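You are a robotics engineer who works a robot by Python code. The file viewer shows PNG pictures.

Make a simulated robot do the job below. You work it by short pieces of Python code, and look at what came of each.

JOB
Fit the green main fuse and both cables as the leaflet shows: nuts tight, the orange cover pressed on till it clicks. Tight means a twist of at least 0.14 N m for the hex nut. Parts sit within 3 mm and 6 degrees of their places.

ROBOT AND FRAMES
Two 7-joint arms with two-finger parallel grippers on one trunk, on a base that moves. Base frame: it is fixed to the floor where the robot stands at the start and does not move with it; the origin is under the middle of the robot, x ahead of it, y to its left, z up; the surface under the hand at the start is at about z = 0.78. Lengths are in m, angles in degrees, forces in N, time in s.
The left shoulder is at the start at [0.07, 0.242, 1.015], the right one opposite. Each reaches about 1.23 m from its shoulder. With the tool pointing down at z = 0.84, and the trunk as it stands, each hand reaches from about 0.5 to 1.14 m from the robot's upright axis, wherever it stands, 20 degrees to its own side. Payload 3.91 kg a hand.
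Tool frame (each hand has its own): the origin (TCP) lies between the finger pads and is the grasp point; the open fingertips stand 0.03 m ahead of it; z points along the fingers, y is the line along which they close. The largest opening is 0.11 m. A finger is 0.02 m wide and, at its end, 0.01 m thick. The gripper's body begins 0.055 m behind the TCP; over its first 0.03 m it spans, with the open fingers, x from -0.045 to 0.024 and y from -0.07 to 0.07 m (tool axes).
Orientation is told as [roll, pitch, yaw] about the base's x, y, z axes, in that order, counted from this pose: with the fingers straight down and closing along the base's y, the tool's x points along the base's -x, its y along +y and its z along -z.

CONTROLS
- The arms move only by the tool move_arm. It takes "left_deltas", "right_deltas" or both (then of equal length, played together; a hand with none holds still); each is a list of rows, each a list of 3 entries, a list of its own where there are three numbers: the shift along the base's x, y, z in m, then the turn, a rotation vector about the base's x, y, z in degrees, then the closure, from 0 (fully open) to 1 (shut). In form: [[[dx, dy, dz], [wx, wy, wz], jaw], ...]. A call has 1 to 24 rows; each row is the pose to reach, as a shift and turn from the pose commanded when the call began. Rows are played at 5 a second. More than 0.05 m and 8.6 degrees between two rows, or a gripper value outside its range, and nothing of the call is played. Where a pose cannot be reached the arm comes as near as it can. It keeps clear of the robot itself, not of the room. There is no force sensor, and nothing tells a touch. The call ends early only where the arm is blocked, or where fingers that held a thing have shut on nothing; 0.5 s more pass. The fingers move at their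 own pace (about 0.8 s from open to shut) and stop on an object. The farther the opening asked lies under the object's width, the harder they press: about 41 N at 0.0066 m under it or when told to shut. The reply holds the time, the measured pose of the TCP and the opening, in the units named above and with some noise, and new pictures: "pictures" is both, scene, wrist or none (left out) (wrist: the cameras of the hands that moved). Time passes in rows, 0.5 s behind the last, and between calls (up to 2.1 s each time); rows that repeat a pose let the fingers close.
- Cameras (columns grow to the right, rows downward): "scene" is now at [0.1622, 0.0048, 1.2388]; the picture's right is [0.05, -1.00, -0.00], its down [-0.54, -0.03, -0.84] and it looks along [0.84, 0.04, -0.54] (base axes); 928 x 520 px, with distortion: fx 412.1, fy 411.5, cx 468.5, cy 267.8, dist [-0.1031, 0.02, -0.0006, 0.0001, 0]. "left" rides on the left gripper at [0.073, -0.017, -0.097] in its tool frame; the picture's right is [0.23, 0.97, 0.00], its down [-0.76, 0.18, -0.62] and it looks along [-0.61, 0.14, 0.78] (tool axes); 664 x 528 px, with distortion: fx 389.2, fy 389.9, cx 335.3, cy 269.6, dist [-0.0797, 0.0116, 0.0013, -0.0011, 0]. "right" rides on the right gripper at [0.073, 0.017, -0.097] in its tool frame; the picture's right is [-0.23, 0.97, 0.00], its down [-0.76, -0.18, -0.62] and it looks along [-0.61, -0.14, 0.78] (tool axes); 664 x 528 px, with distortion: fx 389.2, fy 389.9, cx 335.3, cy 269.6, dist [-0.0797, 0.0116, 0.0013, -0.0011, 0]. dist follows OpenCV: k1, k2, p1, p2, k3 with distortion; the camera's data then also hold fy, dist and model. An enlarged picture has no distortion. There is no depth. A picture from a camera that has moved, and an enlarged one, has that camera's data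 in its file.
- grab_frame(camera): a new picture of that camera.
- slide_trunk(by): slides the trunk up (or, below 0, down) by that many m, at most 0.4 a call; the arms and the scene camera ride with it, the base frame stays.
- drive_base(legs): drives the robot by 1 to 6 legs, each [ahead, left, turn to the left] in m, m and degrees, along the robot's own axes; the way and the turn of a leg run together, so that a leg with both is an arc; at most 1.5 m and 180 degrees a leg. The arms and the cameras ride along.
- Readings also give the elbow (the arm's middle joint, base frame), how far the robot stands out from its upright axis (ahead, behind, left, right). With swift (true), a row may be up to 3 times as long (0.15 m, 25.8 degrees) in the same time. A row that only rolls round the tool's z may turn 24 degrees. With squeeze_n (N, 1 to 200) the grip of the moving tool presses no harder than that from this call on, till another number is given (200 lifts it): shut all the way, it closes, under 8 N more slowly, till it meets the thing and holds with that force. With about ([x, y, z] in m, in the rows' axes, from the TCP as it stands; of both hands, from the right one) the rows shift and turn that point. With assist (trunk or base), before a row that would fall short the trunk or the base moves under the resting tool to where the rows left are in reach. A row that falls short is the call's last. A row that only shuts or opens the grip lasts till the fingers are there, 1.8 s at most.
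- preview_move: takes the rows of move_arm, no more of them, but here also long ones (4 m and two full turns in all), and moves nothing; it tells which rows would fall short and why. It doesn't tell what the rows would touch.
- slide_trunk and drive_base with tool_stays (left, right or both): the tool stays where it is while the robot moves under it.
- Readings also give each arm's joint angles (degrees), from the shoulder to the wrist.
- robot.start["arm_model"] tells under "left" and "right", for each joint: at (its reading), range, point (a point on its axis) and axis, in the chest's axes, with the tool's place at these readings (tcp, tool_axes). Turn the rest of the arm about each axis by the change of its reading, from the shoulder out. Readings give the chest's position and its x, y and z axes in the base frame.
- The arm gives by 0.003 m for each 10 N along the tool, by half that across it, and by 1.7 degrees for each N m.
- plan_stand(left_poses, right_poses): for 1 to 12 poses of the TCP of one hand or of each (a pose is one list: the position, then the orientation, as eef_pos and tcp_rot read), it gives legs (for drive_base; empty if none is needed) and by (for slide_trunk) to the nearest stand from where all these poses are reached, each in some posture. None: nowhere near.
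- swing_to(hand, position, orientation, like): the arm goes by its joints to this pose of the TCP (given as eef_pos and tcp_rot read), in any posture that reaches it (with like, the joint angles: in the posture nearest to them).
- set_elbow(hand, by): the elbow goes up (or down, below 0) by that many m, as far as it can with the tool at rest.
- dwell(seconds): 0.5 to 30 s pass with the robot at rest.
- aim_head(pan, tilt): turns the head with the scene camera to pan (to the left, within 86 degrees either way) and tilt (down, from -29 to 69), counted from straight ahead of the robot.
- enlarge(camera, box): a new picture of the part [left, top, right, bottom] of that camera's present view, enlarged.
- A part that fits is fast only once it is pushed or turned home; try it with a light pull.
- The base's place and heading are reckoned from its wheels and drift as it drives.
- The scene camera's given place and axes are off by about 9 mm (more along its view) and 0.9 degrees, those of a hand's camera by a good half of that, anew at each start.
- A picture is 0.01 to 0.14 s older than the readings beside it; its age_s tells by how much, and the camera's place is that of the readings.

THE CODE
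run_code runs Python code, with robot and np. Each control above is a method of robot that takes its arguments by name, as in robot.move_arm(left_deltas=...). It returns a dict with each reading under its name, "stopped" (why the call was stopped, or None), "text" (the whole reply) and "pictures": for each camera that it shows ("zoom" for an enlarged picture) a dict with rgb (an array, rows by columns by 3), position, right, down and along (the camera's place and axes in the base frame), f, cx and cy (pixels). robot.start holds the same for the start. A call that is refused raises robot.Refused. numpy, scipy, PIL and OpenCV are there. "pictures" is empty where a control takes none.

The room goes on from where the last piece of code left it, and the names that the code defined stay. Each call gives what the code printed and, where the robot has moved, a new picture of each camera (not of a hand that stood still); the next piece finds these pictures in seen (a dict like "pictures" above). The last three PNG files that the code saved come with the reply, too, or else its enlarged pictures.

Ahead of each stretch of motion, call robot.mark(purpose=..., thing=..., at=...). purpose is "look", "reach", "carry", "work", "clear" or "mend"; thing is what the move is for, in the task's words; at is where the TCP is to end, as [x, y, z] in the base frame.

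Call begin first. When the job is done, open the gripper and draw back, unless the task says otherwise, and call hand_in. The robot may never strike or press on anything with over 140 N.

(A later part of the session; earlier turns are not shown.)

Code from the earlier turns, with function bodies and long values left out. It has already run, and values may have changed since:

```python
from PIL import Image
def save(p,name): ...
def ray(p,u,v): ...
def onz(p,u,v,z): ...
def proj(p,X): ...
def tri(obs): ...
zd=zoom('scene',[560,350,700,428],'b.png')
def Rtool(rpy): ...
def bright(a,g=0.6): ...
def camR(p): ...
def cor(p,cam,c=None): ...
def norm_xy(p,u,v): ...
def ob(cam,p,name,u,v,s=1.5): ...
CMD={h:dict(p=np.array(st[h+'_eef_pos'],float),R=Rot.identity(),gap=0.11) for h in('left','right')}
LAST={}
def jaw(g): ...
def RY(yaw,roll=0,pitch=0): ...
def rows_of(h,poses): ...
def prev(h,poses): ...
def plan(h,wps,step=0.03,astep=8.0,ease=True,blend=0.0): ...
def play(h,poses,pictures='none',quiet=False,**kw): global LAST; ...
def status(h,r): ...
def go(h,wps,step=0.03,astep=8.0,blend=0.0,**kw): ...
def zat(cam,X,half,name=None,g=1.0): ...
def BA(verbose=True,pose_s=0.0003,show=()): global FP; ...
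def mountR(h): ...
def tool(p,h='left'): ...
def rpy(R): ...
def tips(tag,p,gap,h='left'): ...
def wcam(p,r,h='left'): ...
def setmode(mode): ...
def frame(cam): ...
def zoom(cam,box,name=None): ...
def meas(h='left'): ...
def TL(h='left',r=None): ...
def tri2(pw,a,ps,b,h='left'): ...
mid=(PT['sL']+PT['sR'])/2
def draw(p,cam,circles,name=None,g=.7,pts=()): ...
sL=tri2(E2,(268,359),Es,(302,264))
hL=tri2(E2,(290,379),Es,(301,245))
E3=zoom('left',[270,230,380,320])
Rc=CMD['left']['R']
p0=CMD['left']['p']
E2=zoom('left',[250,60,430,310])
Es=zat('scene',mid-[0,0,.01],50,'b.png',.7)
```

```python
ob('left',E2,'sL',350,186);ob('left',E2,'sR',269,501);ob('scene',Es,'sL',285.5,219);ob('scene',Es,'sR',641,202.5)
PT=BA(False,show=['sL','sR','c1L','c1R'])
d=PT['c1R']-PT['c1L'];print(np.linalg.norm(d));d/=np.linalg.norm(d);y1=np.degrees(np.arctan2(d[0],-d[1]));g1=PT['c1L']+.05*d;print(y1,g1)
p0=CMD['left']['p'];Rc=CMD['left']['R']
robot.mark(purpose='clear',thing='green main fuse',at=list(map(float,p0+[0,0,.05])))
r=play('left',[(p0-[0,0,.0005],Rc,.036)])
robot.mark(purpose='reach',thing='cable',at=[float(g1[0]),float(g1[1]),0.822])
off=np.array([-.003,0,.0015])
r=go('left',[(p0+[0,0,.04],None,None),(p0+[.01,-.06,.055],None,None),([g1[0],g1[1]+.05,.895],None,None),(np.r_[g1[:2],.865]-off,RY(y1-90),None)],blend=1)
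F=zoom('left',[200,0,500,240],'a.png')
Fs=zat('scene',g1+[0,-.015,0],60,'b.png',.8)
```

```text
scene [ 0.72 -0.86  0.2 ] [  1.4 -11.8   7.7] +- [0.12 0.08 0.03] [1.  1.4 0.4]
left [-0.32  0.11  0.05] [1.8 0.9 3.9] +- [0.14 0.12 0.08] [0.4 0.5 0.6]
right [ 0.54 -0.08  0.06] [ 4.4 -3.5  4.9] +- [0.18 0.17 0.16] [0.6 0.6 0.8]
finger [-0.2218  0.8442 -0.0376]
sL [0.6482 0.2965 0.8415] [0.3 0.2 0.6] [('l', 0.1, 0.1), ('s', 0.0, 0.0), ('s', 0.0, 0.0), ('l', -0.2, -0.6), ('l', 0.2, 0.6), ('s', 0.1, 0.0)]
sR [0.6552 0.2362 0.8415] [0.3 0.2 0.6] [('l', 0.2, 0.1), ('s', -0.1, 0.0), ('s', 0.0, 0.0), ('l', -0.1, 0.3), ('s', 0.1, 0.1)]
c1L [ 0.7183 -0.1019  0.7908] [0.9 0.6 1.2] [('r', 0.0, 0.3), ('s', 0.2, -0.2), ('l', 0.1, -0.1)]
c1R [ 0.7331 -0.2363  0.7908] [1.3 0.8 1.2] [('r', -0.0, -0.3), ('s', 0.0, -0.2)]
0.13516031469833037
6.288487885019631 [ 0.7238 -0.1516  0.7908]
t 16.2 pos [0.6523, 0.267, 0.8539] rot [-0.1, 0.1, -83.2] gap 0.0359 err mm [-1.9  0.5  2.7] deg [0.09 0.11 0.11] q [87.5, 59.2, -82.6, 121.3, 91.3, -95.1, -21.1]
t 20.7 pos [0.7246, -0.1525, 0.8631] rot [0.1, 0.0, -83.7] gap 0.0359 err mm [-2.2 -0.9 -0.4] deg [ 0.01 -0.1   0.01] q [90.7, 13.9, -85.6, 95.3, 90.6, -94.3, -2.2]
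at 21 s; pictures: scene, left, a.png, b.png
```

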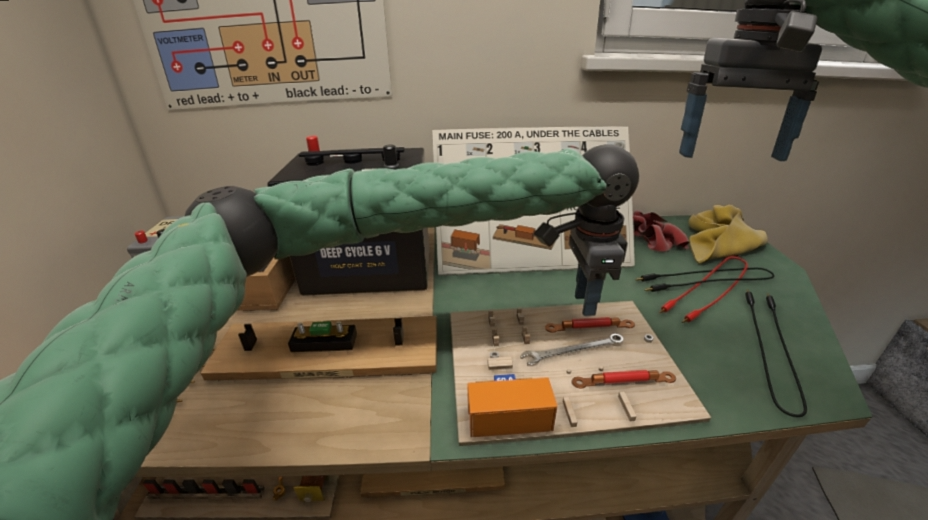

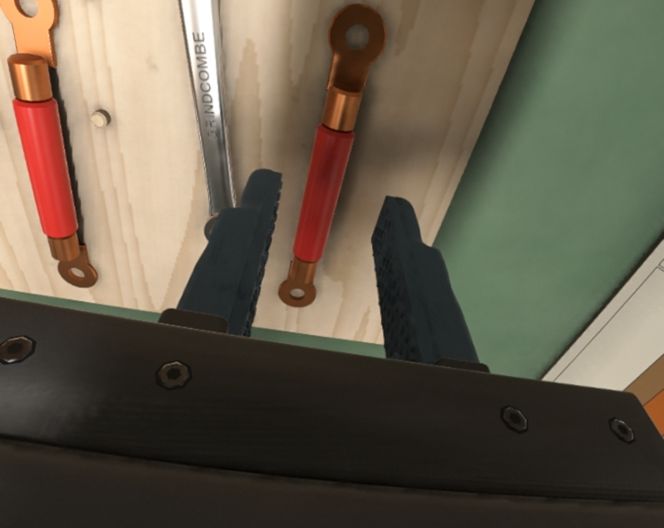

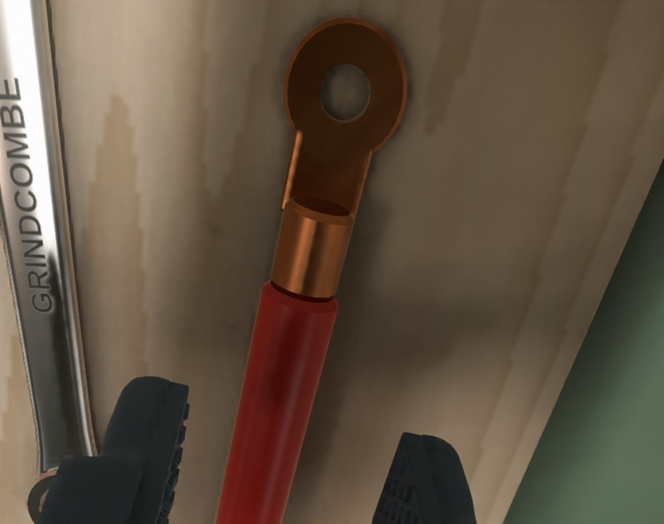

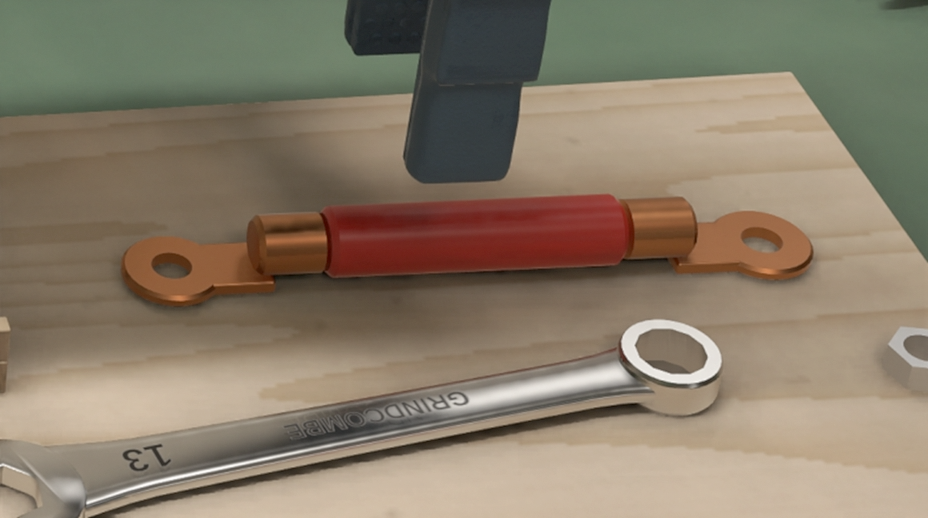

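```python
F2=zoom('left',[245,250,355,337]);F3=zoom('left',[25,225,135,312])
Image.fromarray(bright(np.hstack([F2['rgb'],F3['rgb']]),.7)).save('a.png')
F4=zoom('left',[0,0,110,87]);Image.fromarray(bright(F4['rgb'],.8)).save('b.png')
tri2(F,(345.5,93.5),Fs,(172,264.5))
tri2(F,(299,305),Fs,(330,241))
Fh=zat('scene',mid-[0,0,.01],50,'c.png',.7)
```

```text
world [ 0.7179 -0.1017  0.7913] tool [ 0.0512 -0.0012  0.0718] miss mm 0.85
world [ 0.7221 -0.1378  0.796 ] tool [ 0.0148 -0.001   0.0671] miss mm 1.02
at 21 s; pictures: a.png, b.png, c.png
```

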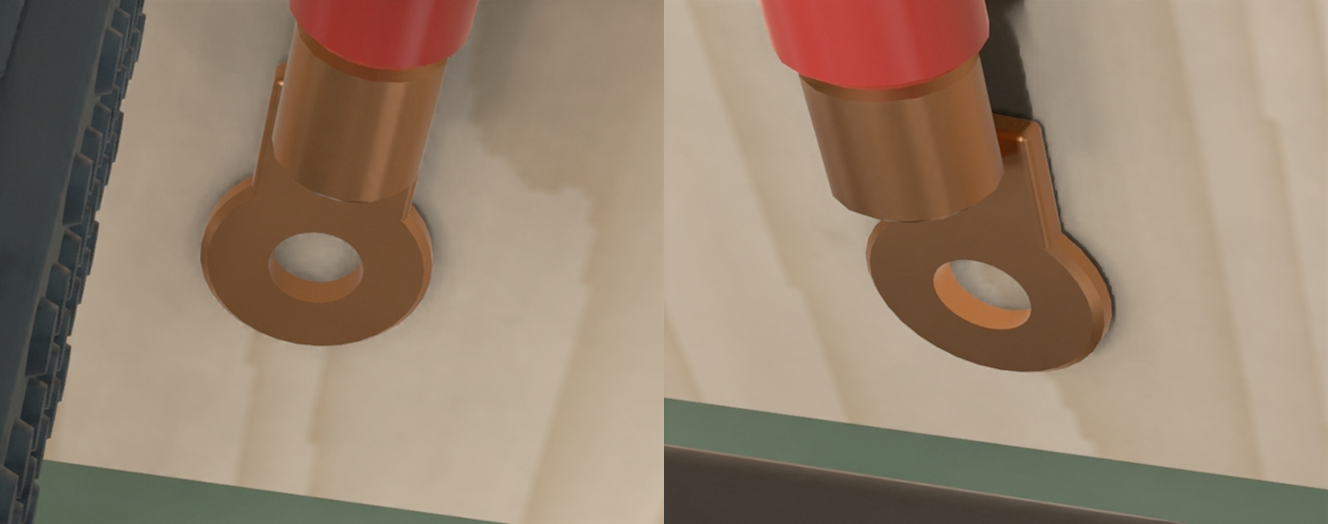

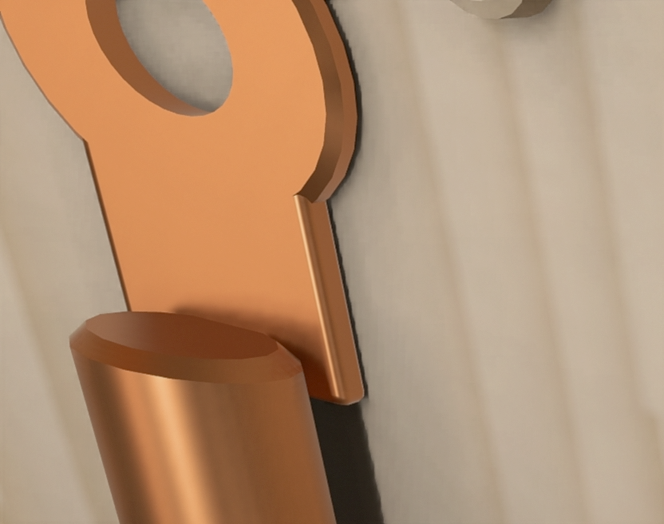

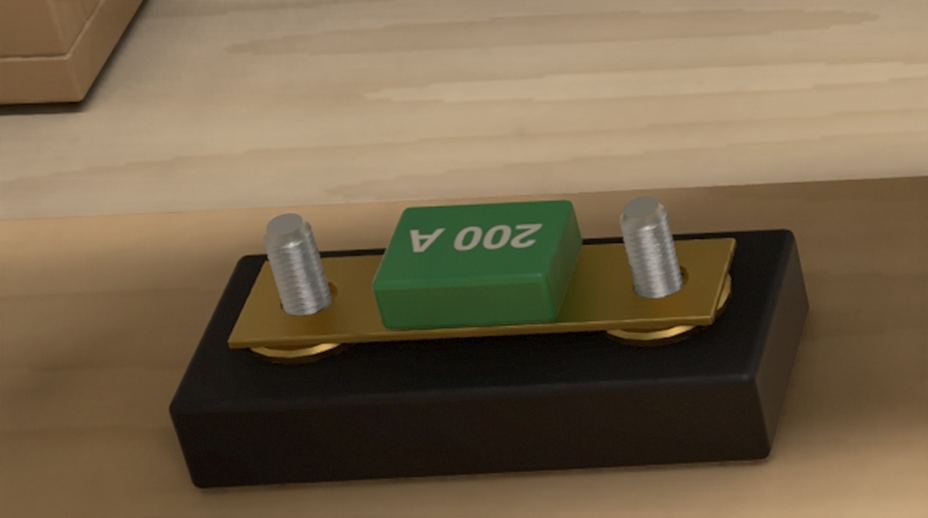

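```python
ob('left',F,'c1L',345.5,93.5);ob('scene',Fs,'c1L',172,264.5);ob('left',F2,'c1R',316,268);ob('scene',Fs,'c1R',761,239)
ob('left',F3,'c2R',982-664,295);ob('scene',zd,'c2R',705,187);ob('left',F4,'c2L',160,34,4);ob('scene',zd,'c2L',140,207)
PT=BA(False,show=['sL','sR','c1L','c1R','c2L','c2R','nut1','nut2','sadRn','sadRf','sadLn','sadLf'])
d=PT['c1R']-PT['c1L'];d/=np.linalg.norm(d);y1=np.degrees(np.arctan2(d[0],-d[1]));g1=PT['c1L']+.051*d;print(y1,g1)
Pm,Rm,off,ro=meas();off=np.array([-.002,-.0003,.0003])
r=go('left',[(np.r_[g1[:2],.8208]-off,RY(y1-90),.032)],step=.015)
G0=zoom('left',[250,20,450,180],'a.png')
G0s=zat('scene',g1+[0,-.015,0],60,'b.png',.8)
```

```text
scene [ 0.79 -0.85  0.2 ] [  1.2 -11.    7.9] +- [0.11 0.08 0.03] [0.9 1.3 0.4]
left [-0.34  0.1   0.03] [1.9 1.  4. ] +- [0.13 0.11 0.07] [0.4 0.5 0.5]
right [ 0.57 -0.02  0.07] [ 4.2 -3.4  5. ] +- [0.13 0.15 0.16] [0.5 0.5 0.8]
finger [-0.2653  0.8166 -0.0386]
sL [0.6483 0.2965 0.8415] [0.3 0.2 0.6] [('l', 0.1, 0.0), ('s', 0.0, 0.0), ('s', 0.0, 0.0), ('l', -0.2, -0.6), ('l', 0.3, 0.6), ('s', 0.1, 0.0)]
sR [0.6553 0.2362 0.8415] [0.3 0.2 0.6] [('l', 0.2, 0.1), ('s', -0.1, 0.0), ('s', 0.0, 0.0), ('l', -0.0, 0.3), ('s', 0.1, 0.1)]
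c1L [ 0.7181 -0.1016  0.7912] [0.4 0.3 0.8] [('r', 0.0, 0.2), ('s', 0.1, -0.2), ('l', 0.1, -0.3), ('l', 0.0, 0.3), ('s', -0.4, 0.1)]
c1R [ 0.733  -0.2359  0.7912] [0.4 0.4 0.8] [('r', 0.0, -0.3), ('s', -0.0, -0.2), ('l', -0.0, -0.0), ('s', 0.1, -0.2)]
c2L [ 0.5961 -0.1288  0.7913] [0.4 0.4 0.8] [('l', -0.1, 0.3), ('s', -0.4, 0.1)]
c2R [ 0.6088 -0.2632  0.7912] [0.4 0.5 0.8] [('l', -0.0, 0.1), ('s', -0.2, 0.1)]
nut1 [ 0.6456 -0.006   0.7946] [0.6 0.3 0.9] [('l', 0.1, 0.1), ('s', 0.1, 0.1), ('s', 0.1, -0.0)]
nut2 [ 0.6933 -0.2587  0.7946] [0.8 0.6 0.9] [('r', 0.0, -0.2), ('s', 0.0, -0.1)]
sadRn [0.6546 0.1444 0.8349] [0.4 0.3 0.7] [('l', -0.3, 0.1), ('s', -0.0, 0.3), ('l', 0.3, 0.2)]
sadRf [0.6775 0.1471 0.8346] [0.4 0.3 0.7] [('l', -0.3, 0.3), ('s', 0.0, 0.2), ('l', 0.4, -0.0)]
sadLn [0.6258 0.3849 0.835 ] [0.5 0.6 0.7] [('l', -0.2, 0.1), ('s', -0.3, 0.3)]
sadLf [0.6487 0.3878 0.8346] [0.5 0.6 0.7] [('l', -0.2, 0.1), ('s', -0.3, 0.3)]
6.312919779762674 [ 0.7237 -0.1523  0.7912]
t 22.0 pos [0.7234, -0.1516, 0.8215] rot [0.1, 0.0, -83.7] gap 0.0329 err mm [-2.3  0.4  1. ] deg [ 0.01 -0.1  -0.01] q [88.2, 14.2, -87.0, 95.8, 88.0, -92.6, -2.1]
at 22 s; pictures: scene, left, a.png, b.png
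```

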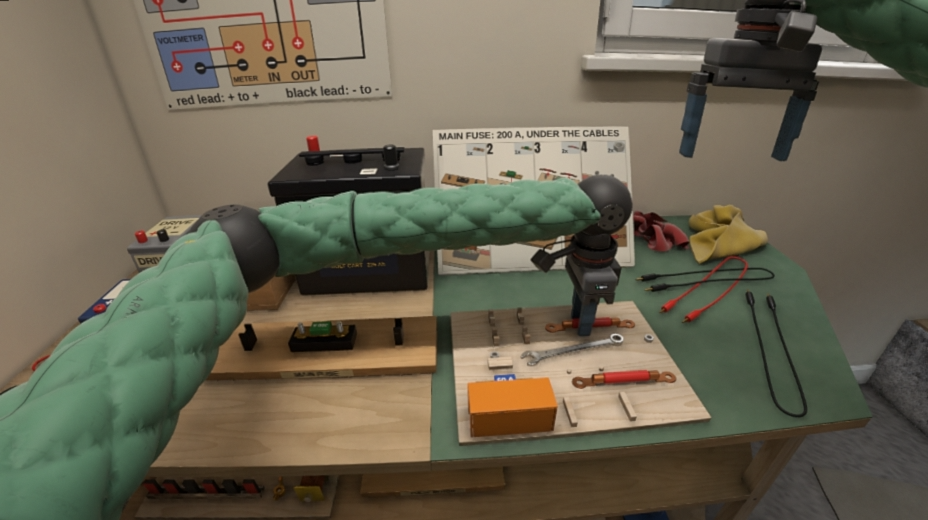

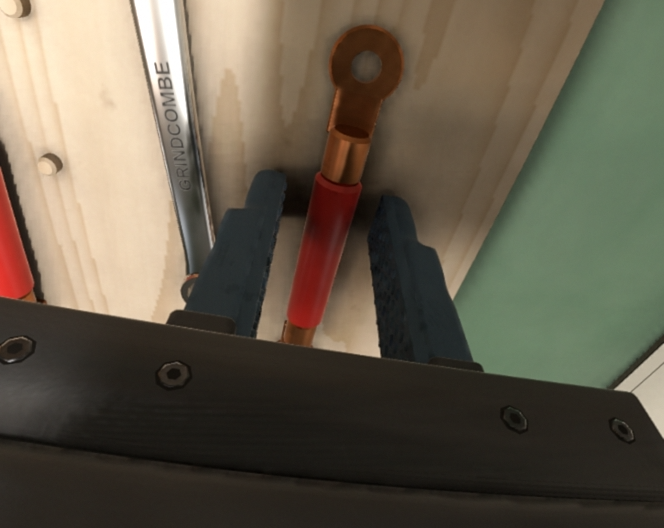

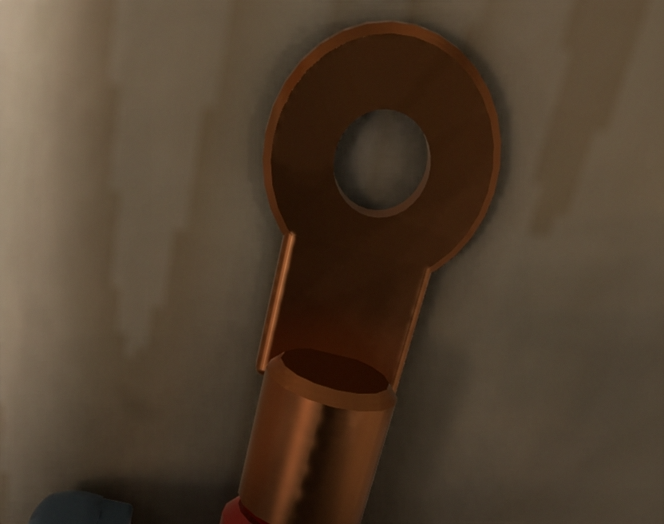

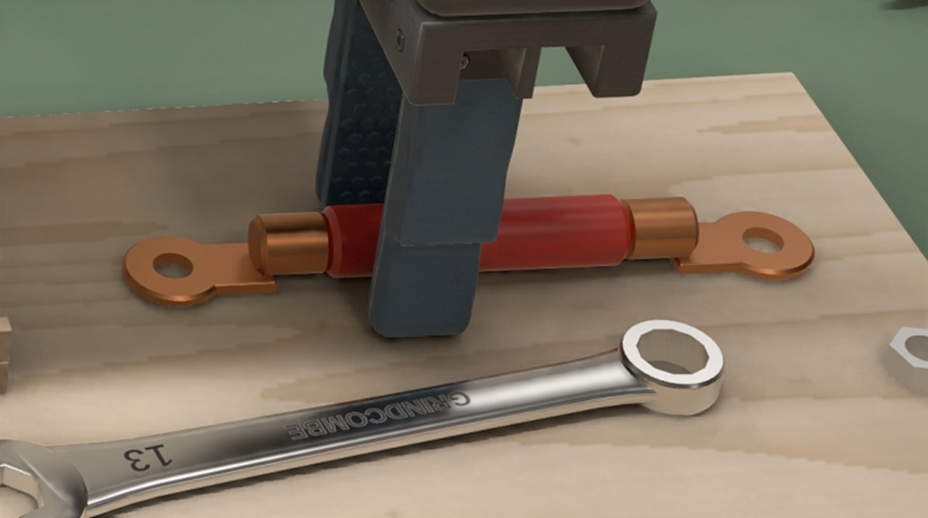

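```python
tri2(G0,(383,164),G0s,(173,265))
c=CMD['left'];r=play('left',[(c['p'],c['R'],0.0)],squeeze_n=40)
print('gap',r['left_finger_gap'])
assert .010<r['left_finger_gap']<.02
U=PT['sL']-PT['sR'];U[2]=0;U/=np.linalg.norm(U);HY=np.degrees(np.arctan2(-U[0],U[1]));V=np.array([U[1],-U[0],0])
tg=PT['sR']-U*.0503
robot.mark(purpose='carry',thing='cable',at=[float(tg[0]),float(tg[1]),0.857])
off=np.array([-.0025,-.0005,.002]);p0=c['p']
r=go('left',[(p0+[0,0,.04],None,None),(p0+[-.01,.05,.08],None,None),(np.r_[tg[:2],.903]-[0,.03,0],RY(HY-90),None),(np.r_[tg[:2],.8795]-off,RY(HY-90),None)],step=.025,blend=1)
G=zoom('left',[300,15,430,118]);Image.fromarray(bright(G['rgb'],.6)).save('a.png')
Gs=zat('scene',PT['sR']-U*.055,70,'b.png',.7)
```

```text
world [ 0.7185 -0.1025  0.791 ] tool [0.0493 0.0004 0.0305] miss mm 0.69
t 22.7 pos [0.7226, -0.1513, 0.8204] rot [0.0, 0.1, -83.7] gap 0.0145 err mm [-3.1  0.7 -0.1] deg [ 0.1   0.01 -0.01] q [88.1, 14.2, -87.0, 95.8, 88.0, -92.6, -2.1]
gap 0.0145
t 26.9 pos [0.6605, 0.1877, 0.8806] rot [0.0, 0.3, -83.2] gap 0.0145 err mm [-3.2  1.   3.1] deg [0.3  0.04 0.1 ] q [89.3, 50.7, -82.0, 119.9, 92.9, -96.7, -14.0]
at 27 s; pictures: scene, left, a.png, b.png
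```

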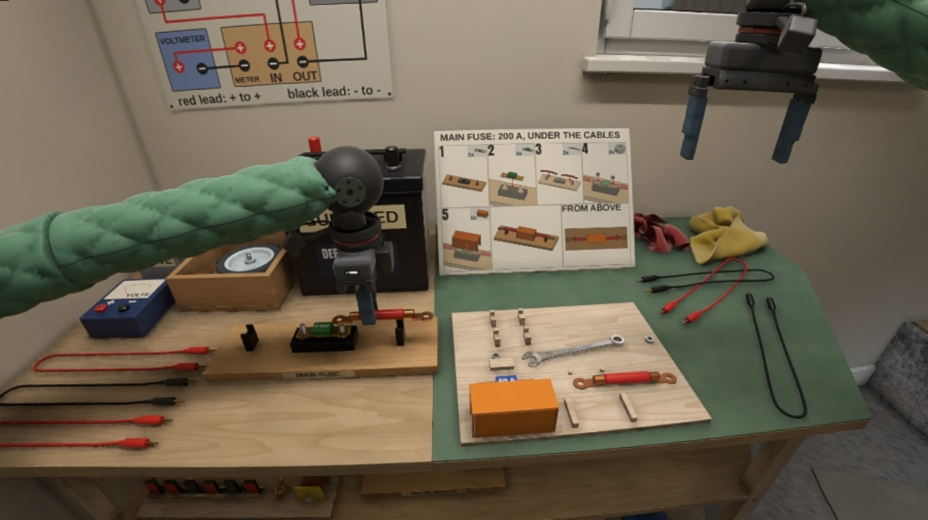

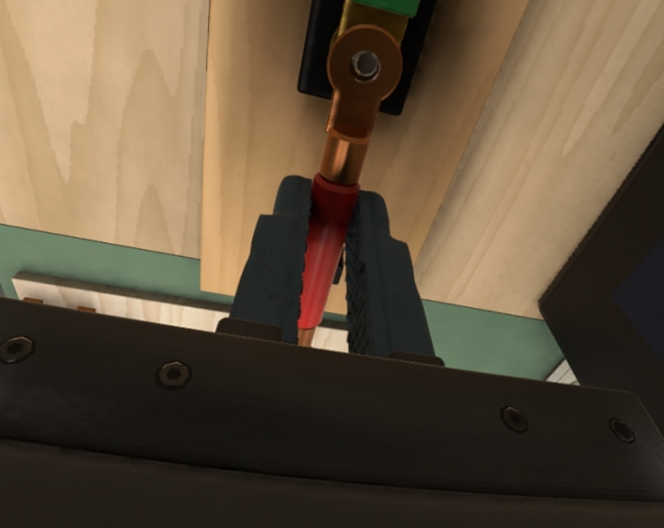

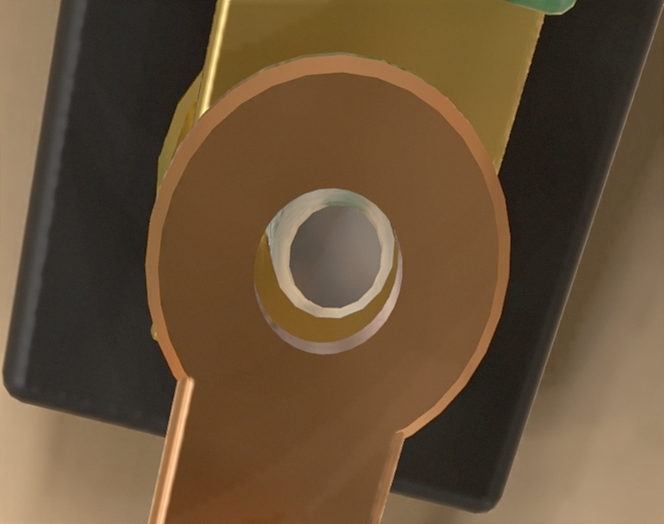

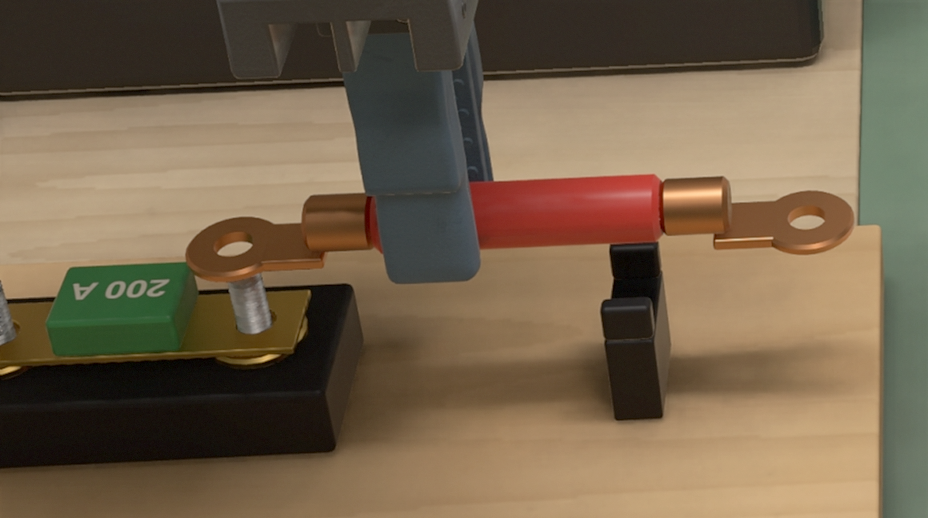

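```python
h=tri2(G,(328,272),Gs,(235,244));s=tri2(G,(335,257),Gs,proj(cor(Gs,'scene'),PT['sR']));print(s-h,proj(cor(Gs,'scene'),PT['pR']))
far=onz(cor(Gs,'scene'),806,218,h[2]);print(far,(far-h)@V)
```

```text
world [0.6547 0.2362 0.8491] tool [ 0.0486 -0.      0.0318] miss mm 0.1
world [0.6557 0.2361 0.8413] tool [0.0485 0.001  0.0395] miss mm 0.34
[ 0.001  -0.     -0.0078] [255.7095 330.8044]
[0.6705 0.1028 0.8491] 8.882308106289618e-05
at 27 s; pictures: none, as the robot has not moved
```

```python
p0=CMD['left']['p'];Rc=CMD['left']['R']
r=play('left',[(p0+[.0004,0,-z],Rc,0) for z in(.002,.004,.006,.008)])
G=zoom('left',[300,15,430,118]);Image.fromarray(bright(G['rgb'],.6)).save('a.png')
Gs=zat('scene',PT['sR']-U*.055,70,'b.png',.7)
```

```text
t 27.9 pos [0.6612, 0.1883, 0.8713] rot [-0.1, 0.2, -83.3] gap 0.0145 err mm [-2.9  1.6  1.8] deg [0.19 0.12 0.  ] q [88.7, 50.7, -82.2, 119.6, 92.3, -96.3, -14.1]
at 28 s; pictures: scene, left, a.png, b.png
```

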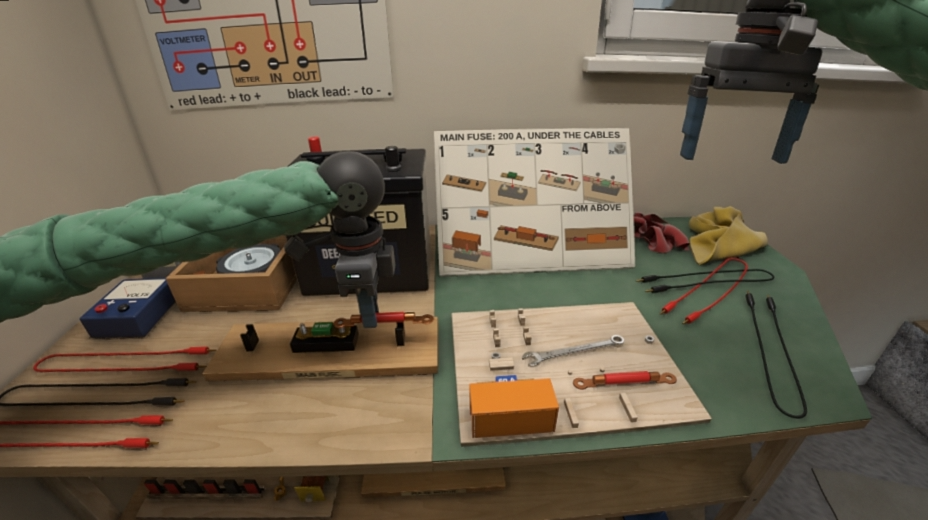

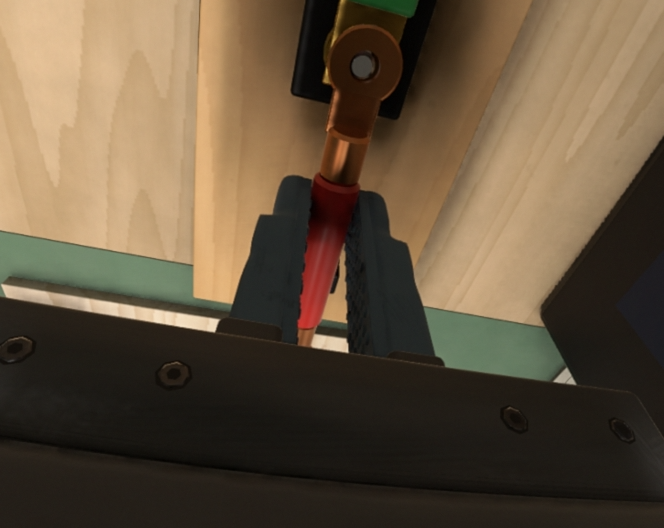

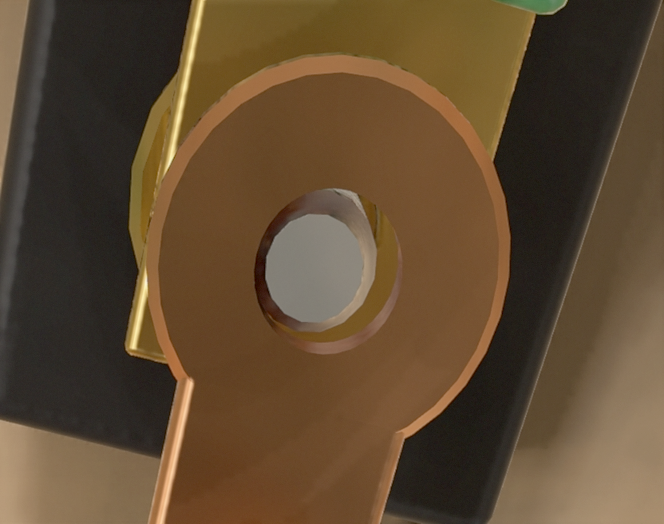

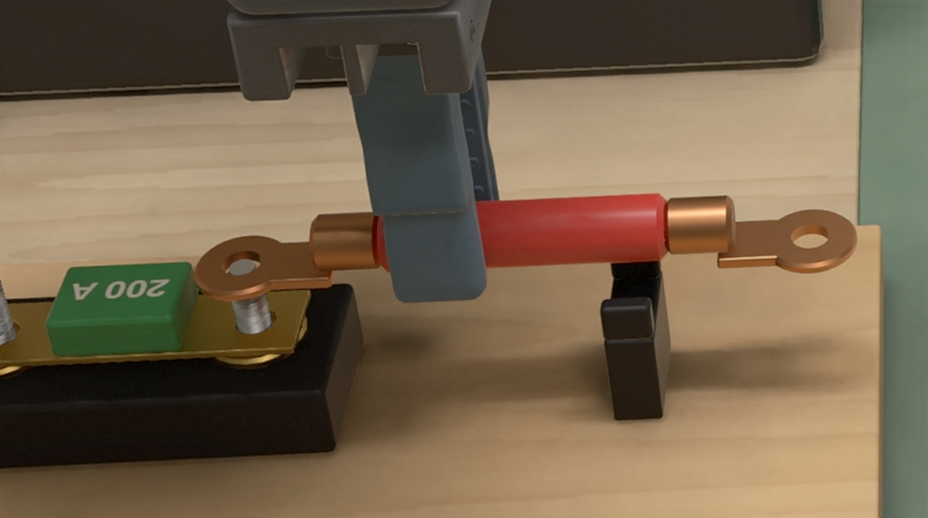

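```python
h=tri2(G,(328,272),Gs,(243,263.5));s=tri2(G,(315,269),Gs,proj(cor(Gs,'scene'),PT['sR']));print(s-h)
p0=CMD['left']['p'];dz=(h[2]-s[2])+.0145
r=go('left',[(p0+[-.0007,-.0001,-.002],None,0),(p0+[-.0008,-.0001,-dz],None,0)],step=.004)
G=zoom('left',[300,15,430,118]);Image.fromarray(bright(G['rgb'],.6)).save('a.png')
Gs=zat('scene',PT['sR']-U*.055,70,'b.png',.7)
Gs2=zat('scene',PT['pR'],30,'c.png',.7)
```

```text
world [0.6555 0.2365 0.8421] tool [0.0485 0.     0.0293] miss mm 1.43
world [0.6547 0.2365 0.8417] tool [ 0.0485 -0.0008  0.0298] miss mm 1.15
[-0.0008 -0.0001 -0.0004]
t 29.2 pos [0.6613, 0.1869, 0.8574] rot [-0.1, 0.1, -83.2] gap 0.0145 err mm [-2.   0.3  2.8] deg [0.09 0.11 0.1 ] q [87.4, 50.9, -83.0, 119.9, 90.6, -95.0, -14.2]
at 29 s; pictures: scene, left, a.png, b.png, c.png
```

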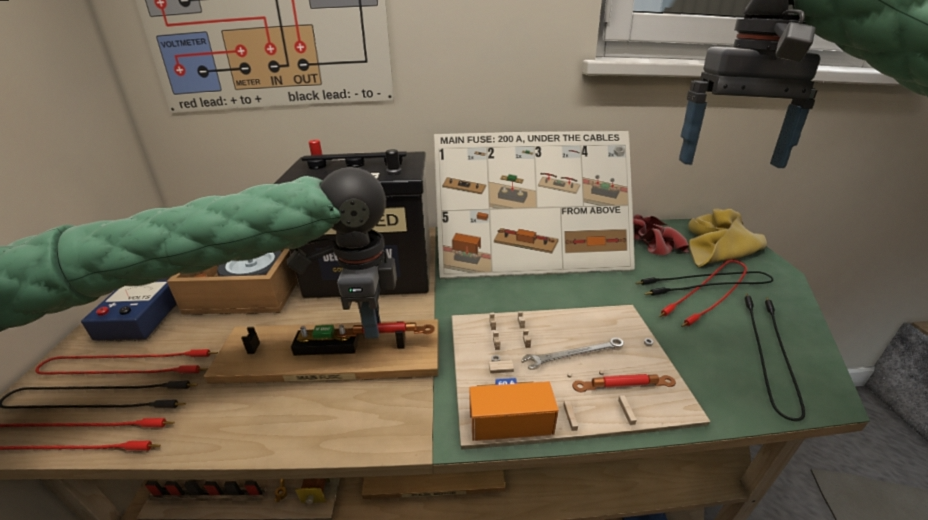

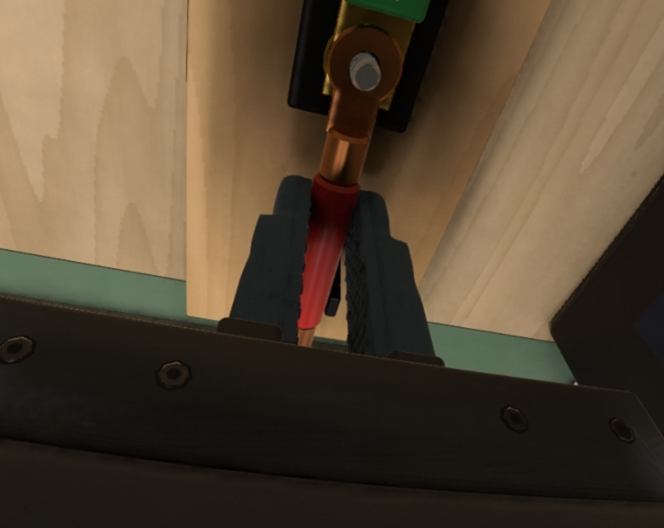

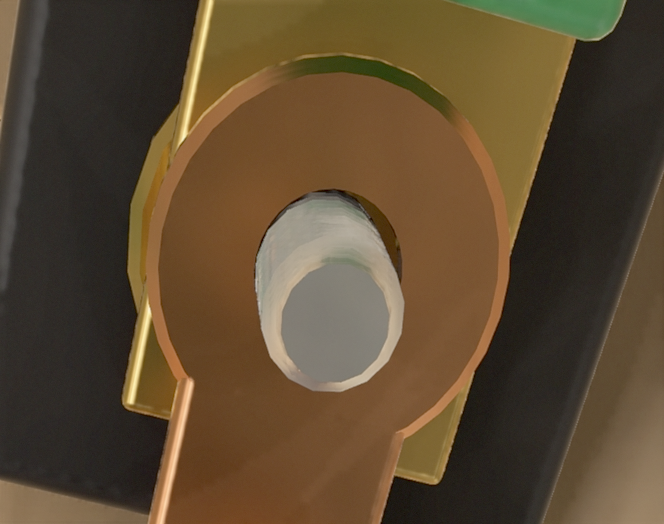

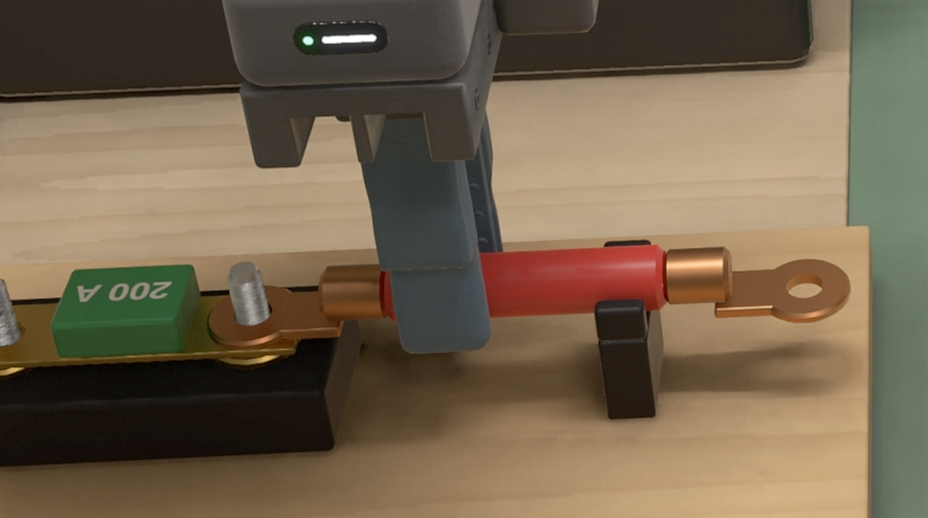

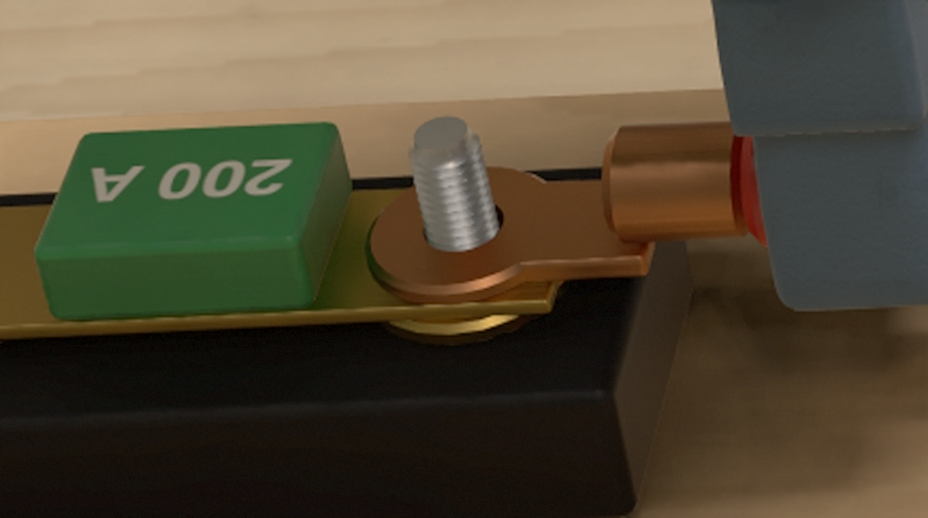

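```python
print(LAST['chest position'],LAST['trunk travel left (down, up)'])
d=PT['c2R']-PT['c2L'];d/=np.linalg.norm(d);y2=np.degrees(np.arctan2(d[0],-d[1]));g2=PT['c2L']+.051*d;print(y2,g2)
n2=np.array([-d[1],d[0],0])
for nm,u,v in(('peg1',72,135),('peg2',273,122),('strip',405,279)):
    X=onz(cor(zd,'scene'),u,v,.793);print(nm,X,(X-g2)@d,(X-g2)@n2)
p0=CMD['left']['p'];Rc=CMD['left']['R']
robot.mark(purpose='clear',thing='cable',at=list(map(float,p0+[0,0,.05])))
r=play('left',[(p0-[0,0,.0005],Rc,.03)])
robot.mark(purpose='reach',thing='second cable',at=[float(g2[0]),float(g2[1]),0.821])
off=np.array([-.003,0,.0005])
r=go('left',[(p0+[0,0,.04],None,None),(p0+[-.005,-.06,.055],None,None),([g2[0]+.005,g2[1]+.05,.897],None,None),(np.r_[g2[:2],.852]-off,RY(y2-90),.026)],blend=1)
F=zoom('left',[200,0,500,240],'a.png')
Fs=zat('scene',g2+[0,-.015,0],66,'b.png',.8)
Fh=zat('scene',PT['sR']-U*.055,70,'c.png',.7)
```

```text
[0.0084, 0.0008, 1.0195] [-0.46, 0.48]
5.396846676234456 [ 0.6008 -0.1795  0.7913]
peg1 [ 0.6168 -0.1163  0.793 ] -0.061462818842327474 0.02181666744527873
peg2 [ 0.6234 -0.1657  0.793 ] -0.011678338600541956 0.02377936106020723
strip [ 0.576  -0.1848  0.793 ] 0.00287916285403075 -0.02525726775628815
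t 29.8 pos [0.6619, 0.1884, 0.8541] rot [-0.2, 0.1, -83.2] gap 0.0298 err mm [-1.4  1.8  0. ] deg [0.08 0.21 0.1 ] q [87.3, 50.9, -83.1, 120.0, 90.5, -94.9, -14.3]
t 33.5 pos [0.603, -0.1785, 0.8537] rot [0.0, 0.0, -84.7] gap 0.0265 err mm [-0.8  1.   2.2] deg [ 0.   0.  -0.1] q [88.9, 12.5, -85.6, 108.5, 89.7, -94.1, 11.2]
at 33 s; pictures: scene, left, a.png, b.png, c.png
```

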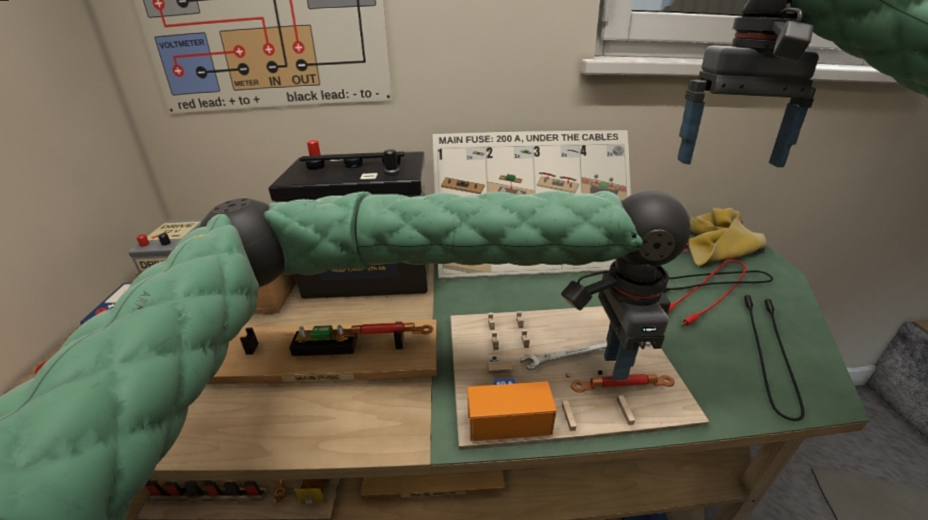

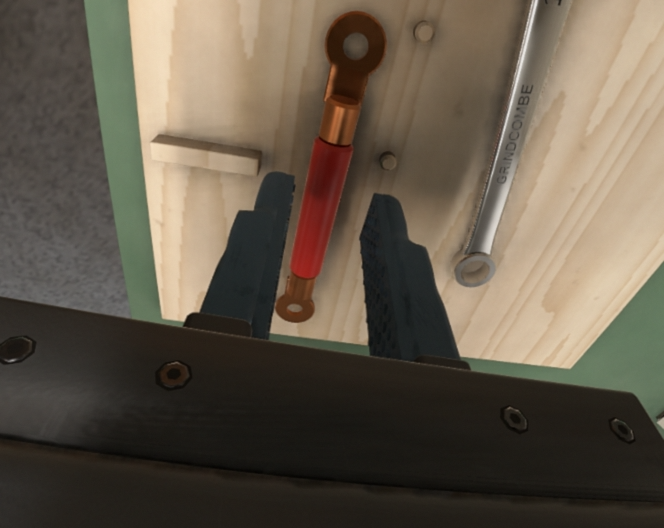

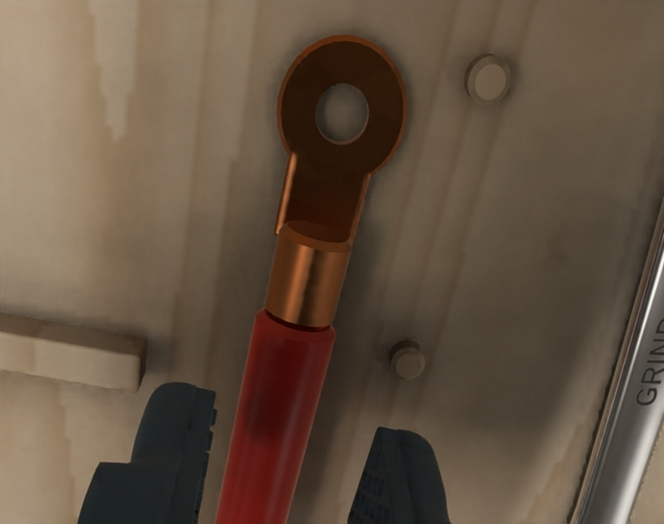

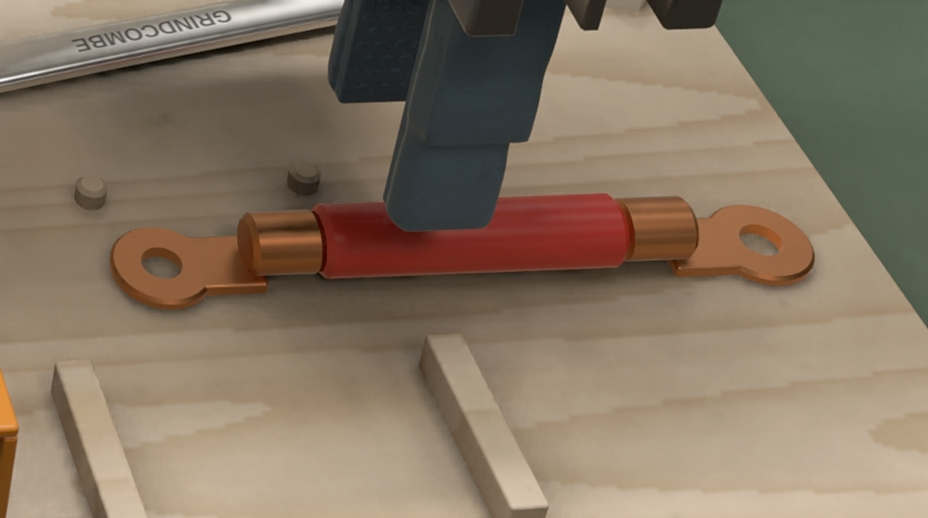

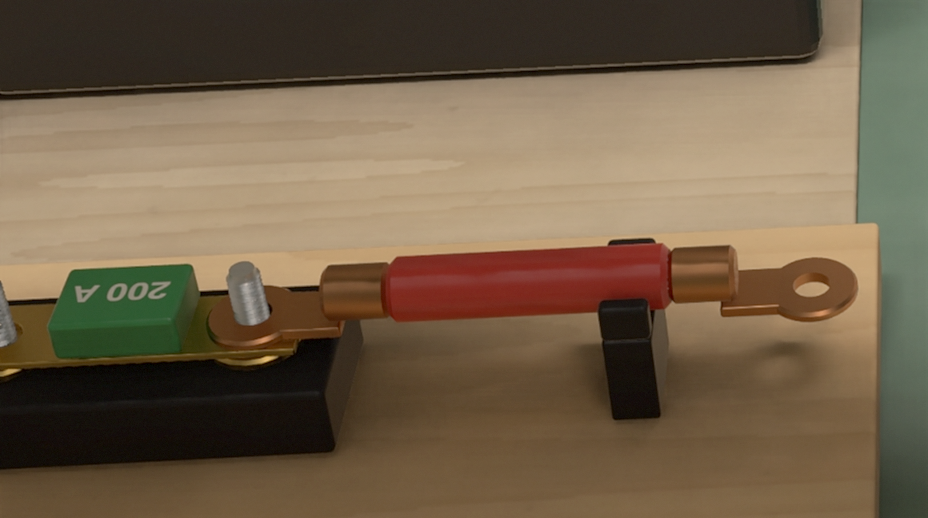

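```python
e=tri2(F,(342,114.5),Fs,(161.5,262));pg=tri2(F,(409,364),Fs,(303,173));stp=tri2(F,(139,375),Fs,(444,337))
P,R=TL();et=R.T@(e-P)
sh=R@(et-np.array([.0535,0,.0303]));print(sh)
r=go('left',[(CMD['left']['p']+sh*[1,1,.5],None,.0232),(CMD['left']['p']+sh,None,.0232)],step=.012)
G0=zoom('left',[230,10,480,260],'a.png')
G0s=zat('scene',g2+[0,-.015,0],66,'b.png',.8)
```

```text
world [ 0.5969 -0.1294  0.7905] tool [ 0.0495 -0.0015  0.0632] miss mm 0.27
world [ 0.626  -0.1671  0.7899] tool [0.0092 0.024  0.0638] miss mm 1.19
world [ 0.5734 -0.1842  0.7966] tool [-0.0029 -0.03    0.0571] miss mm 0.9
[-0.0012 -0.0042 -0.0329]
t 34.6 pos [0.6009, -0.1835, 0.8195] rot [-0.1, 0.0, -84.7] gap 0.0228 err mm [-1.8  0.2  0.9] deg [-0.01  0.1  -0.1 ] q [87.6, 12.1, -87.8, 108.2, 87.7, -92.2, 11.3]
at 35 s; pictures: scene, left, a.png, b.png
```

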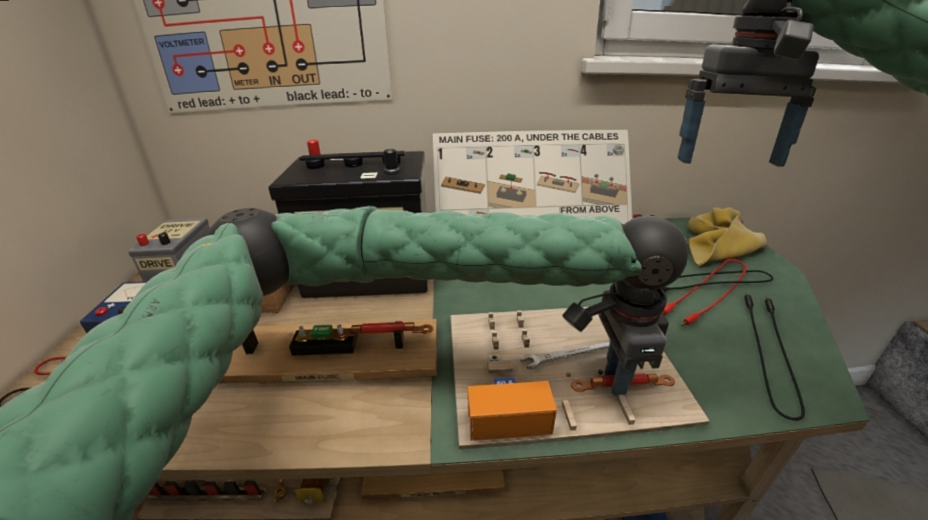

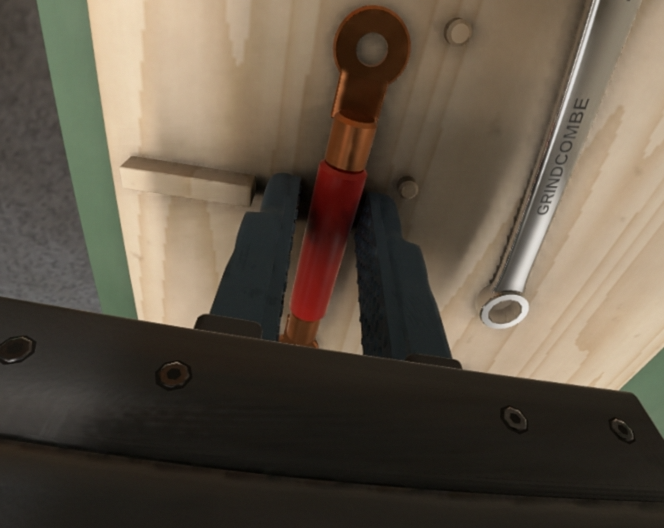

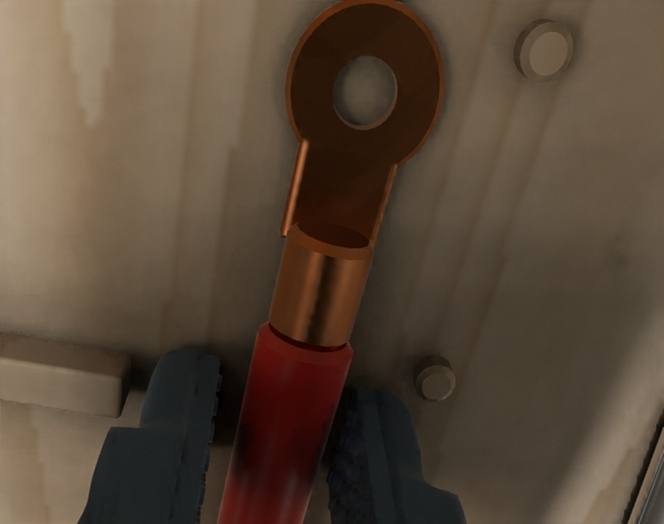

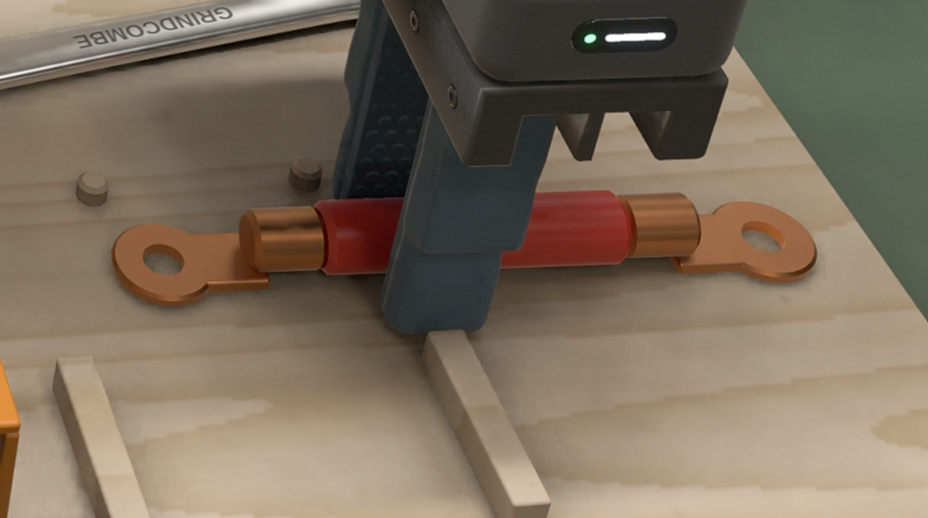

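```python
e=tri2(G0,(365,93),G0s,(163.5,258.5))
c=CMD['left'];r=play('left',[(c['p']+[.0005,0,0],c['R'],0.0)],squeeze_n=40)
assert .010<r['left_finger_gap']<.02
tg=PT['sL']+U*.0545
robot.mark(purpose='carry',thing='second cable',at=[float(tg[0]),float(tg[1]),0.856])
off=np.array([-.002,.0005,.002]);p0=c['p'].copy()
poses=plan('left',[(p0+[0,0,.04],None,None),(p0+[.003,.04,.085],RY(-70),None),([.62,.09,.915],RY(5),None),(np.r_[tg[:2],.905]-[0,.03,0],RY(HY+82),None),(np.r_[tg[:2],.879]-off,RY(HY+90),None)],step=.025,astep=8.3,blend=1)
r=play('left',poses)
G=zoom('left',[305,0,435,103]);Image.fromarray(bright(G['rgb'],.6)).save('a.png')
Gs=zat('scene',PT['sL']+U*.055,66,'b.png',.7)
```

```text
world [ 0.5961 -0.1294  0.7914] tool [0.0543 0.0003 0.0281] miss mm 0.08
t 35.4 pos [0.6006, -0.1825, 0.821] rot [-0.1, 0.1, -84.7] gap 0.0148 err mm [-2.6  1.2  2.4] deg [ 0.09  0.11 -0.1 ] q [87.6, 12.1, -87.8, 108.2, 87.8, -92.3, 11.3]
STOPPED clock: 41.2
left_eef_pos: [0.6368, 0.2892, 0.9083]
left_tcp_rot: [-0.2, 0.1, 76.6]
left_finger_gap: 0.0148
left_joint angles: [93.9, 62.4, -84.5, 122.6, 95.9, -96.1, 137.3]
left_elbow: [0.3538, 0.7024, 1.0467]
right_eef_pos: [0.6802, -0.298, 1.1284]
right_tcp_rot: [0.0, 0.1, 0.0]
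right_finger_gap: 0.1098
right_joint angles: [102.1, 54.1, -70.7, 107.7, -73.4, 114.8, -121.6]
right_elbow: [0.4049, -0.6593, 1.1063]
left joints allow a turn about the tool's z of: [310.0, -30.0]
trunk travel left (down, up): [-0.465, 0.475]
robot x, y, heading: [0.0045, 0.0004, -0.0]
stands out: [0.744, 0.27, 0.787, 0.753]
chest position: [0.0086, 0.0007, 1.0194]
chest axes: [[1.0, 0.0001, -0.0088], [-0.0001, 1.0, 0.0005], [0.0088, -0.0005, 1.0]]
head pan, tilt: [2.8, 31.9]
stopped in row 11 (left hand): the arm was blocked; the commanded pose is now the measured one
at 41 s; pictures: scene, left, a.png, b.png
```

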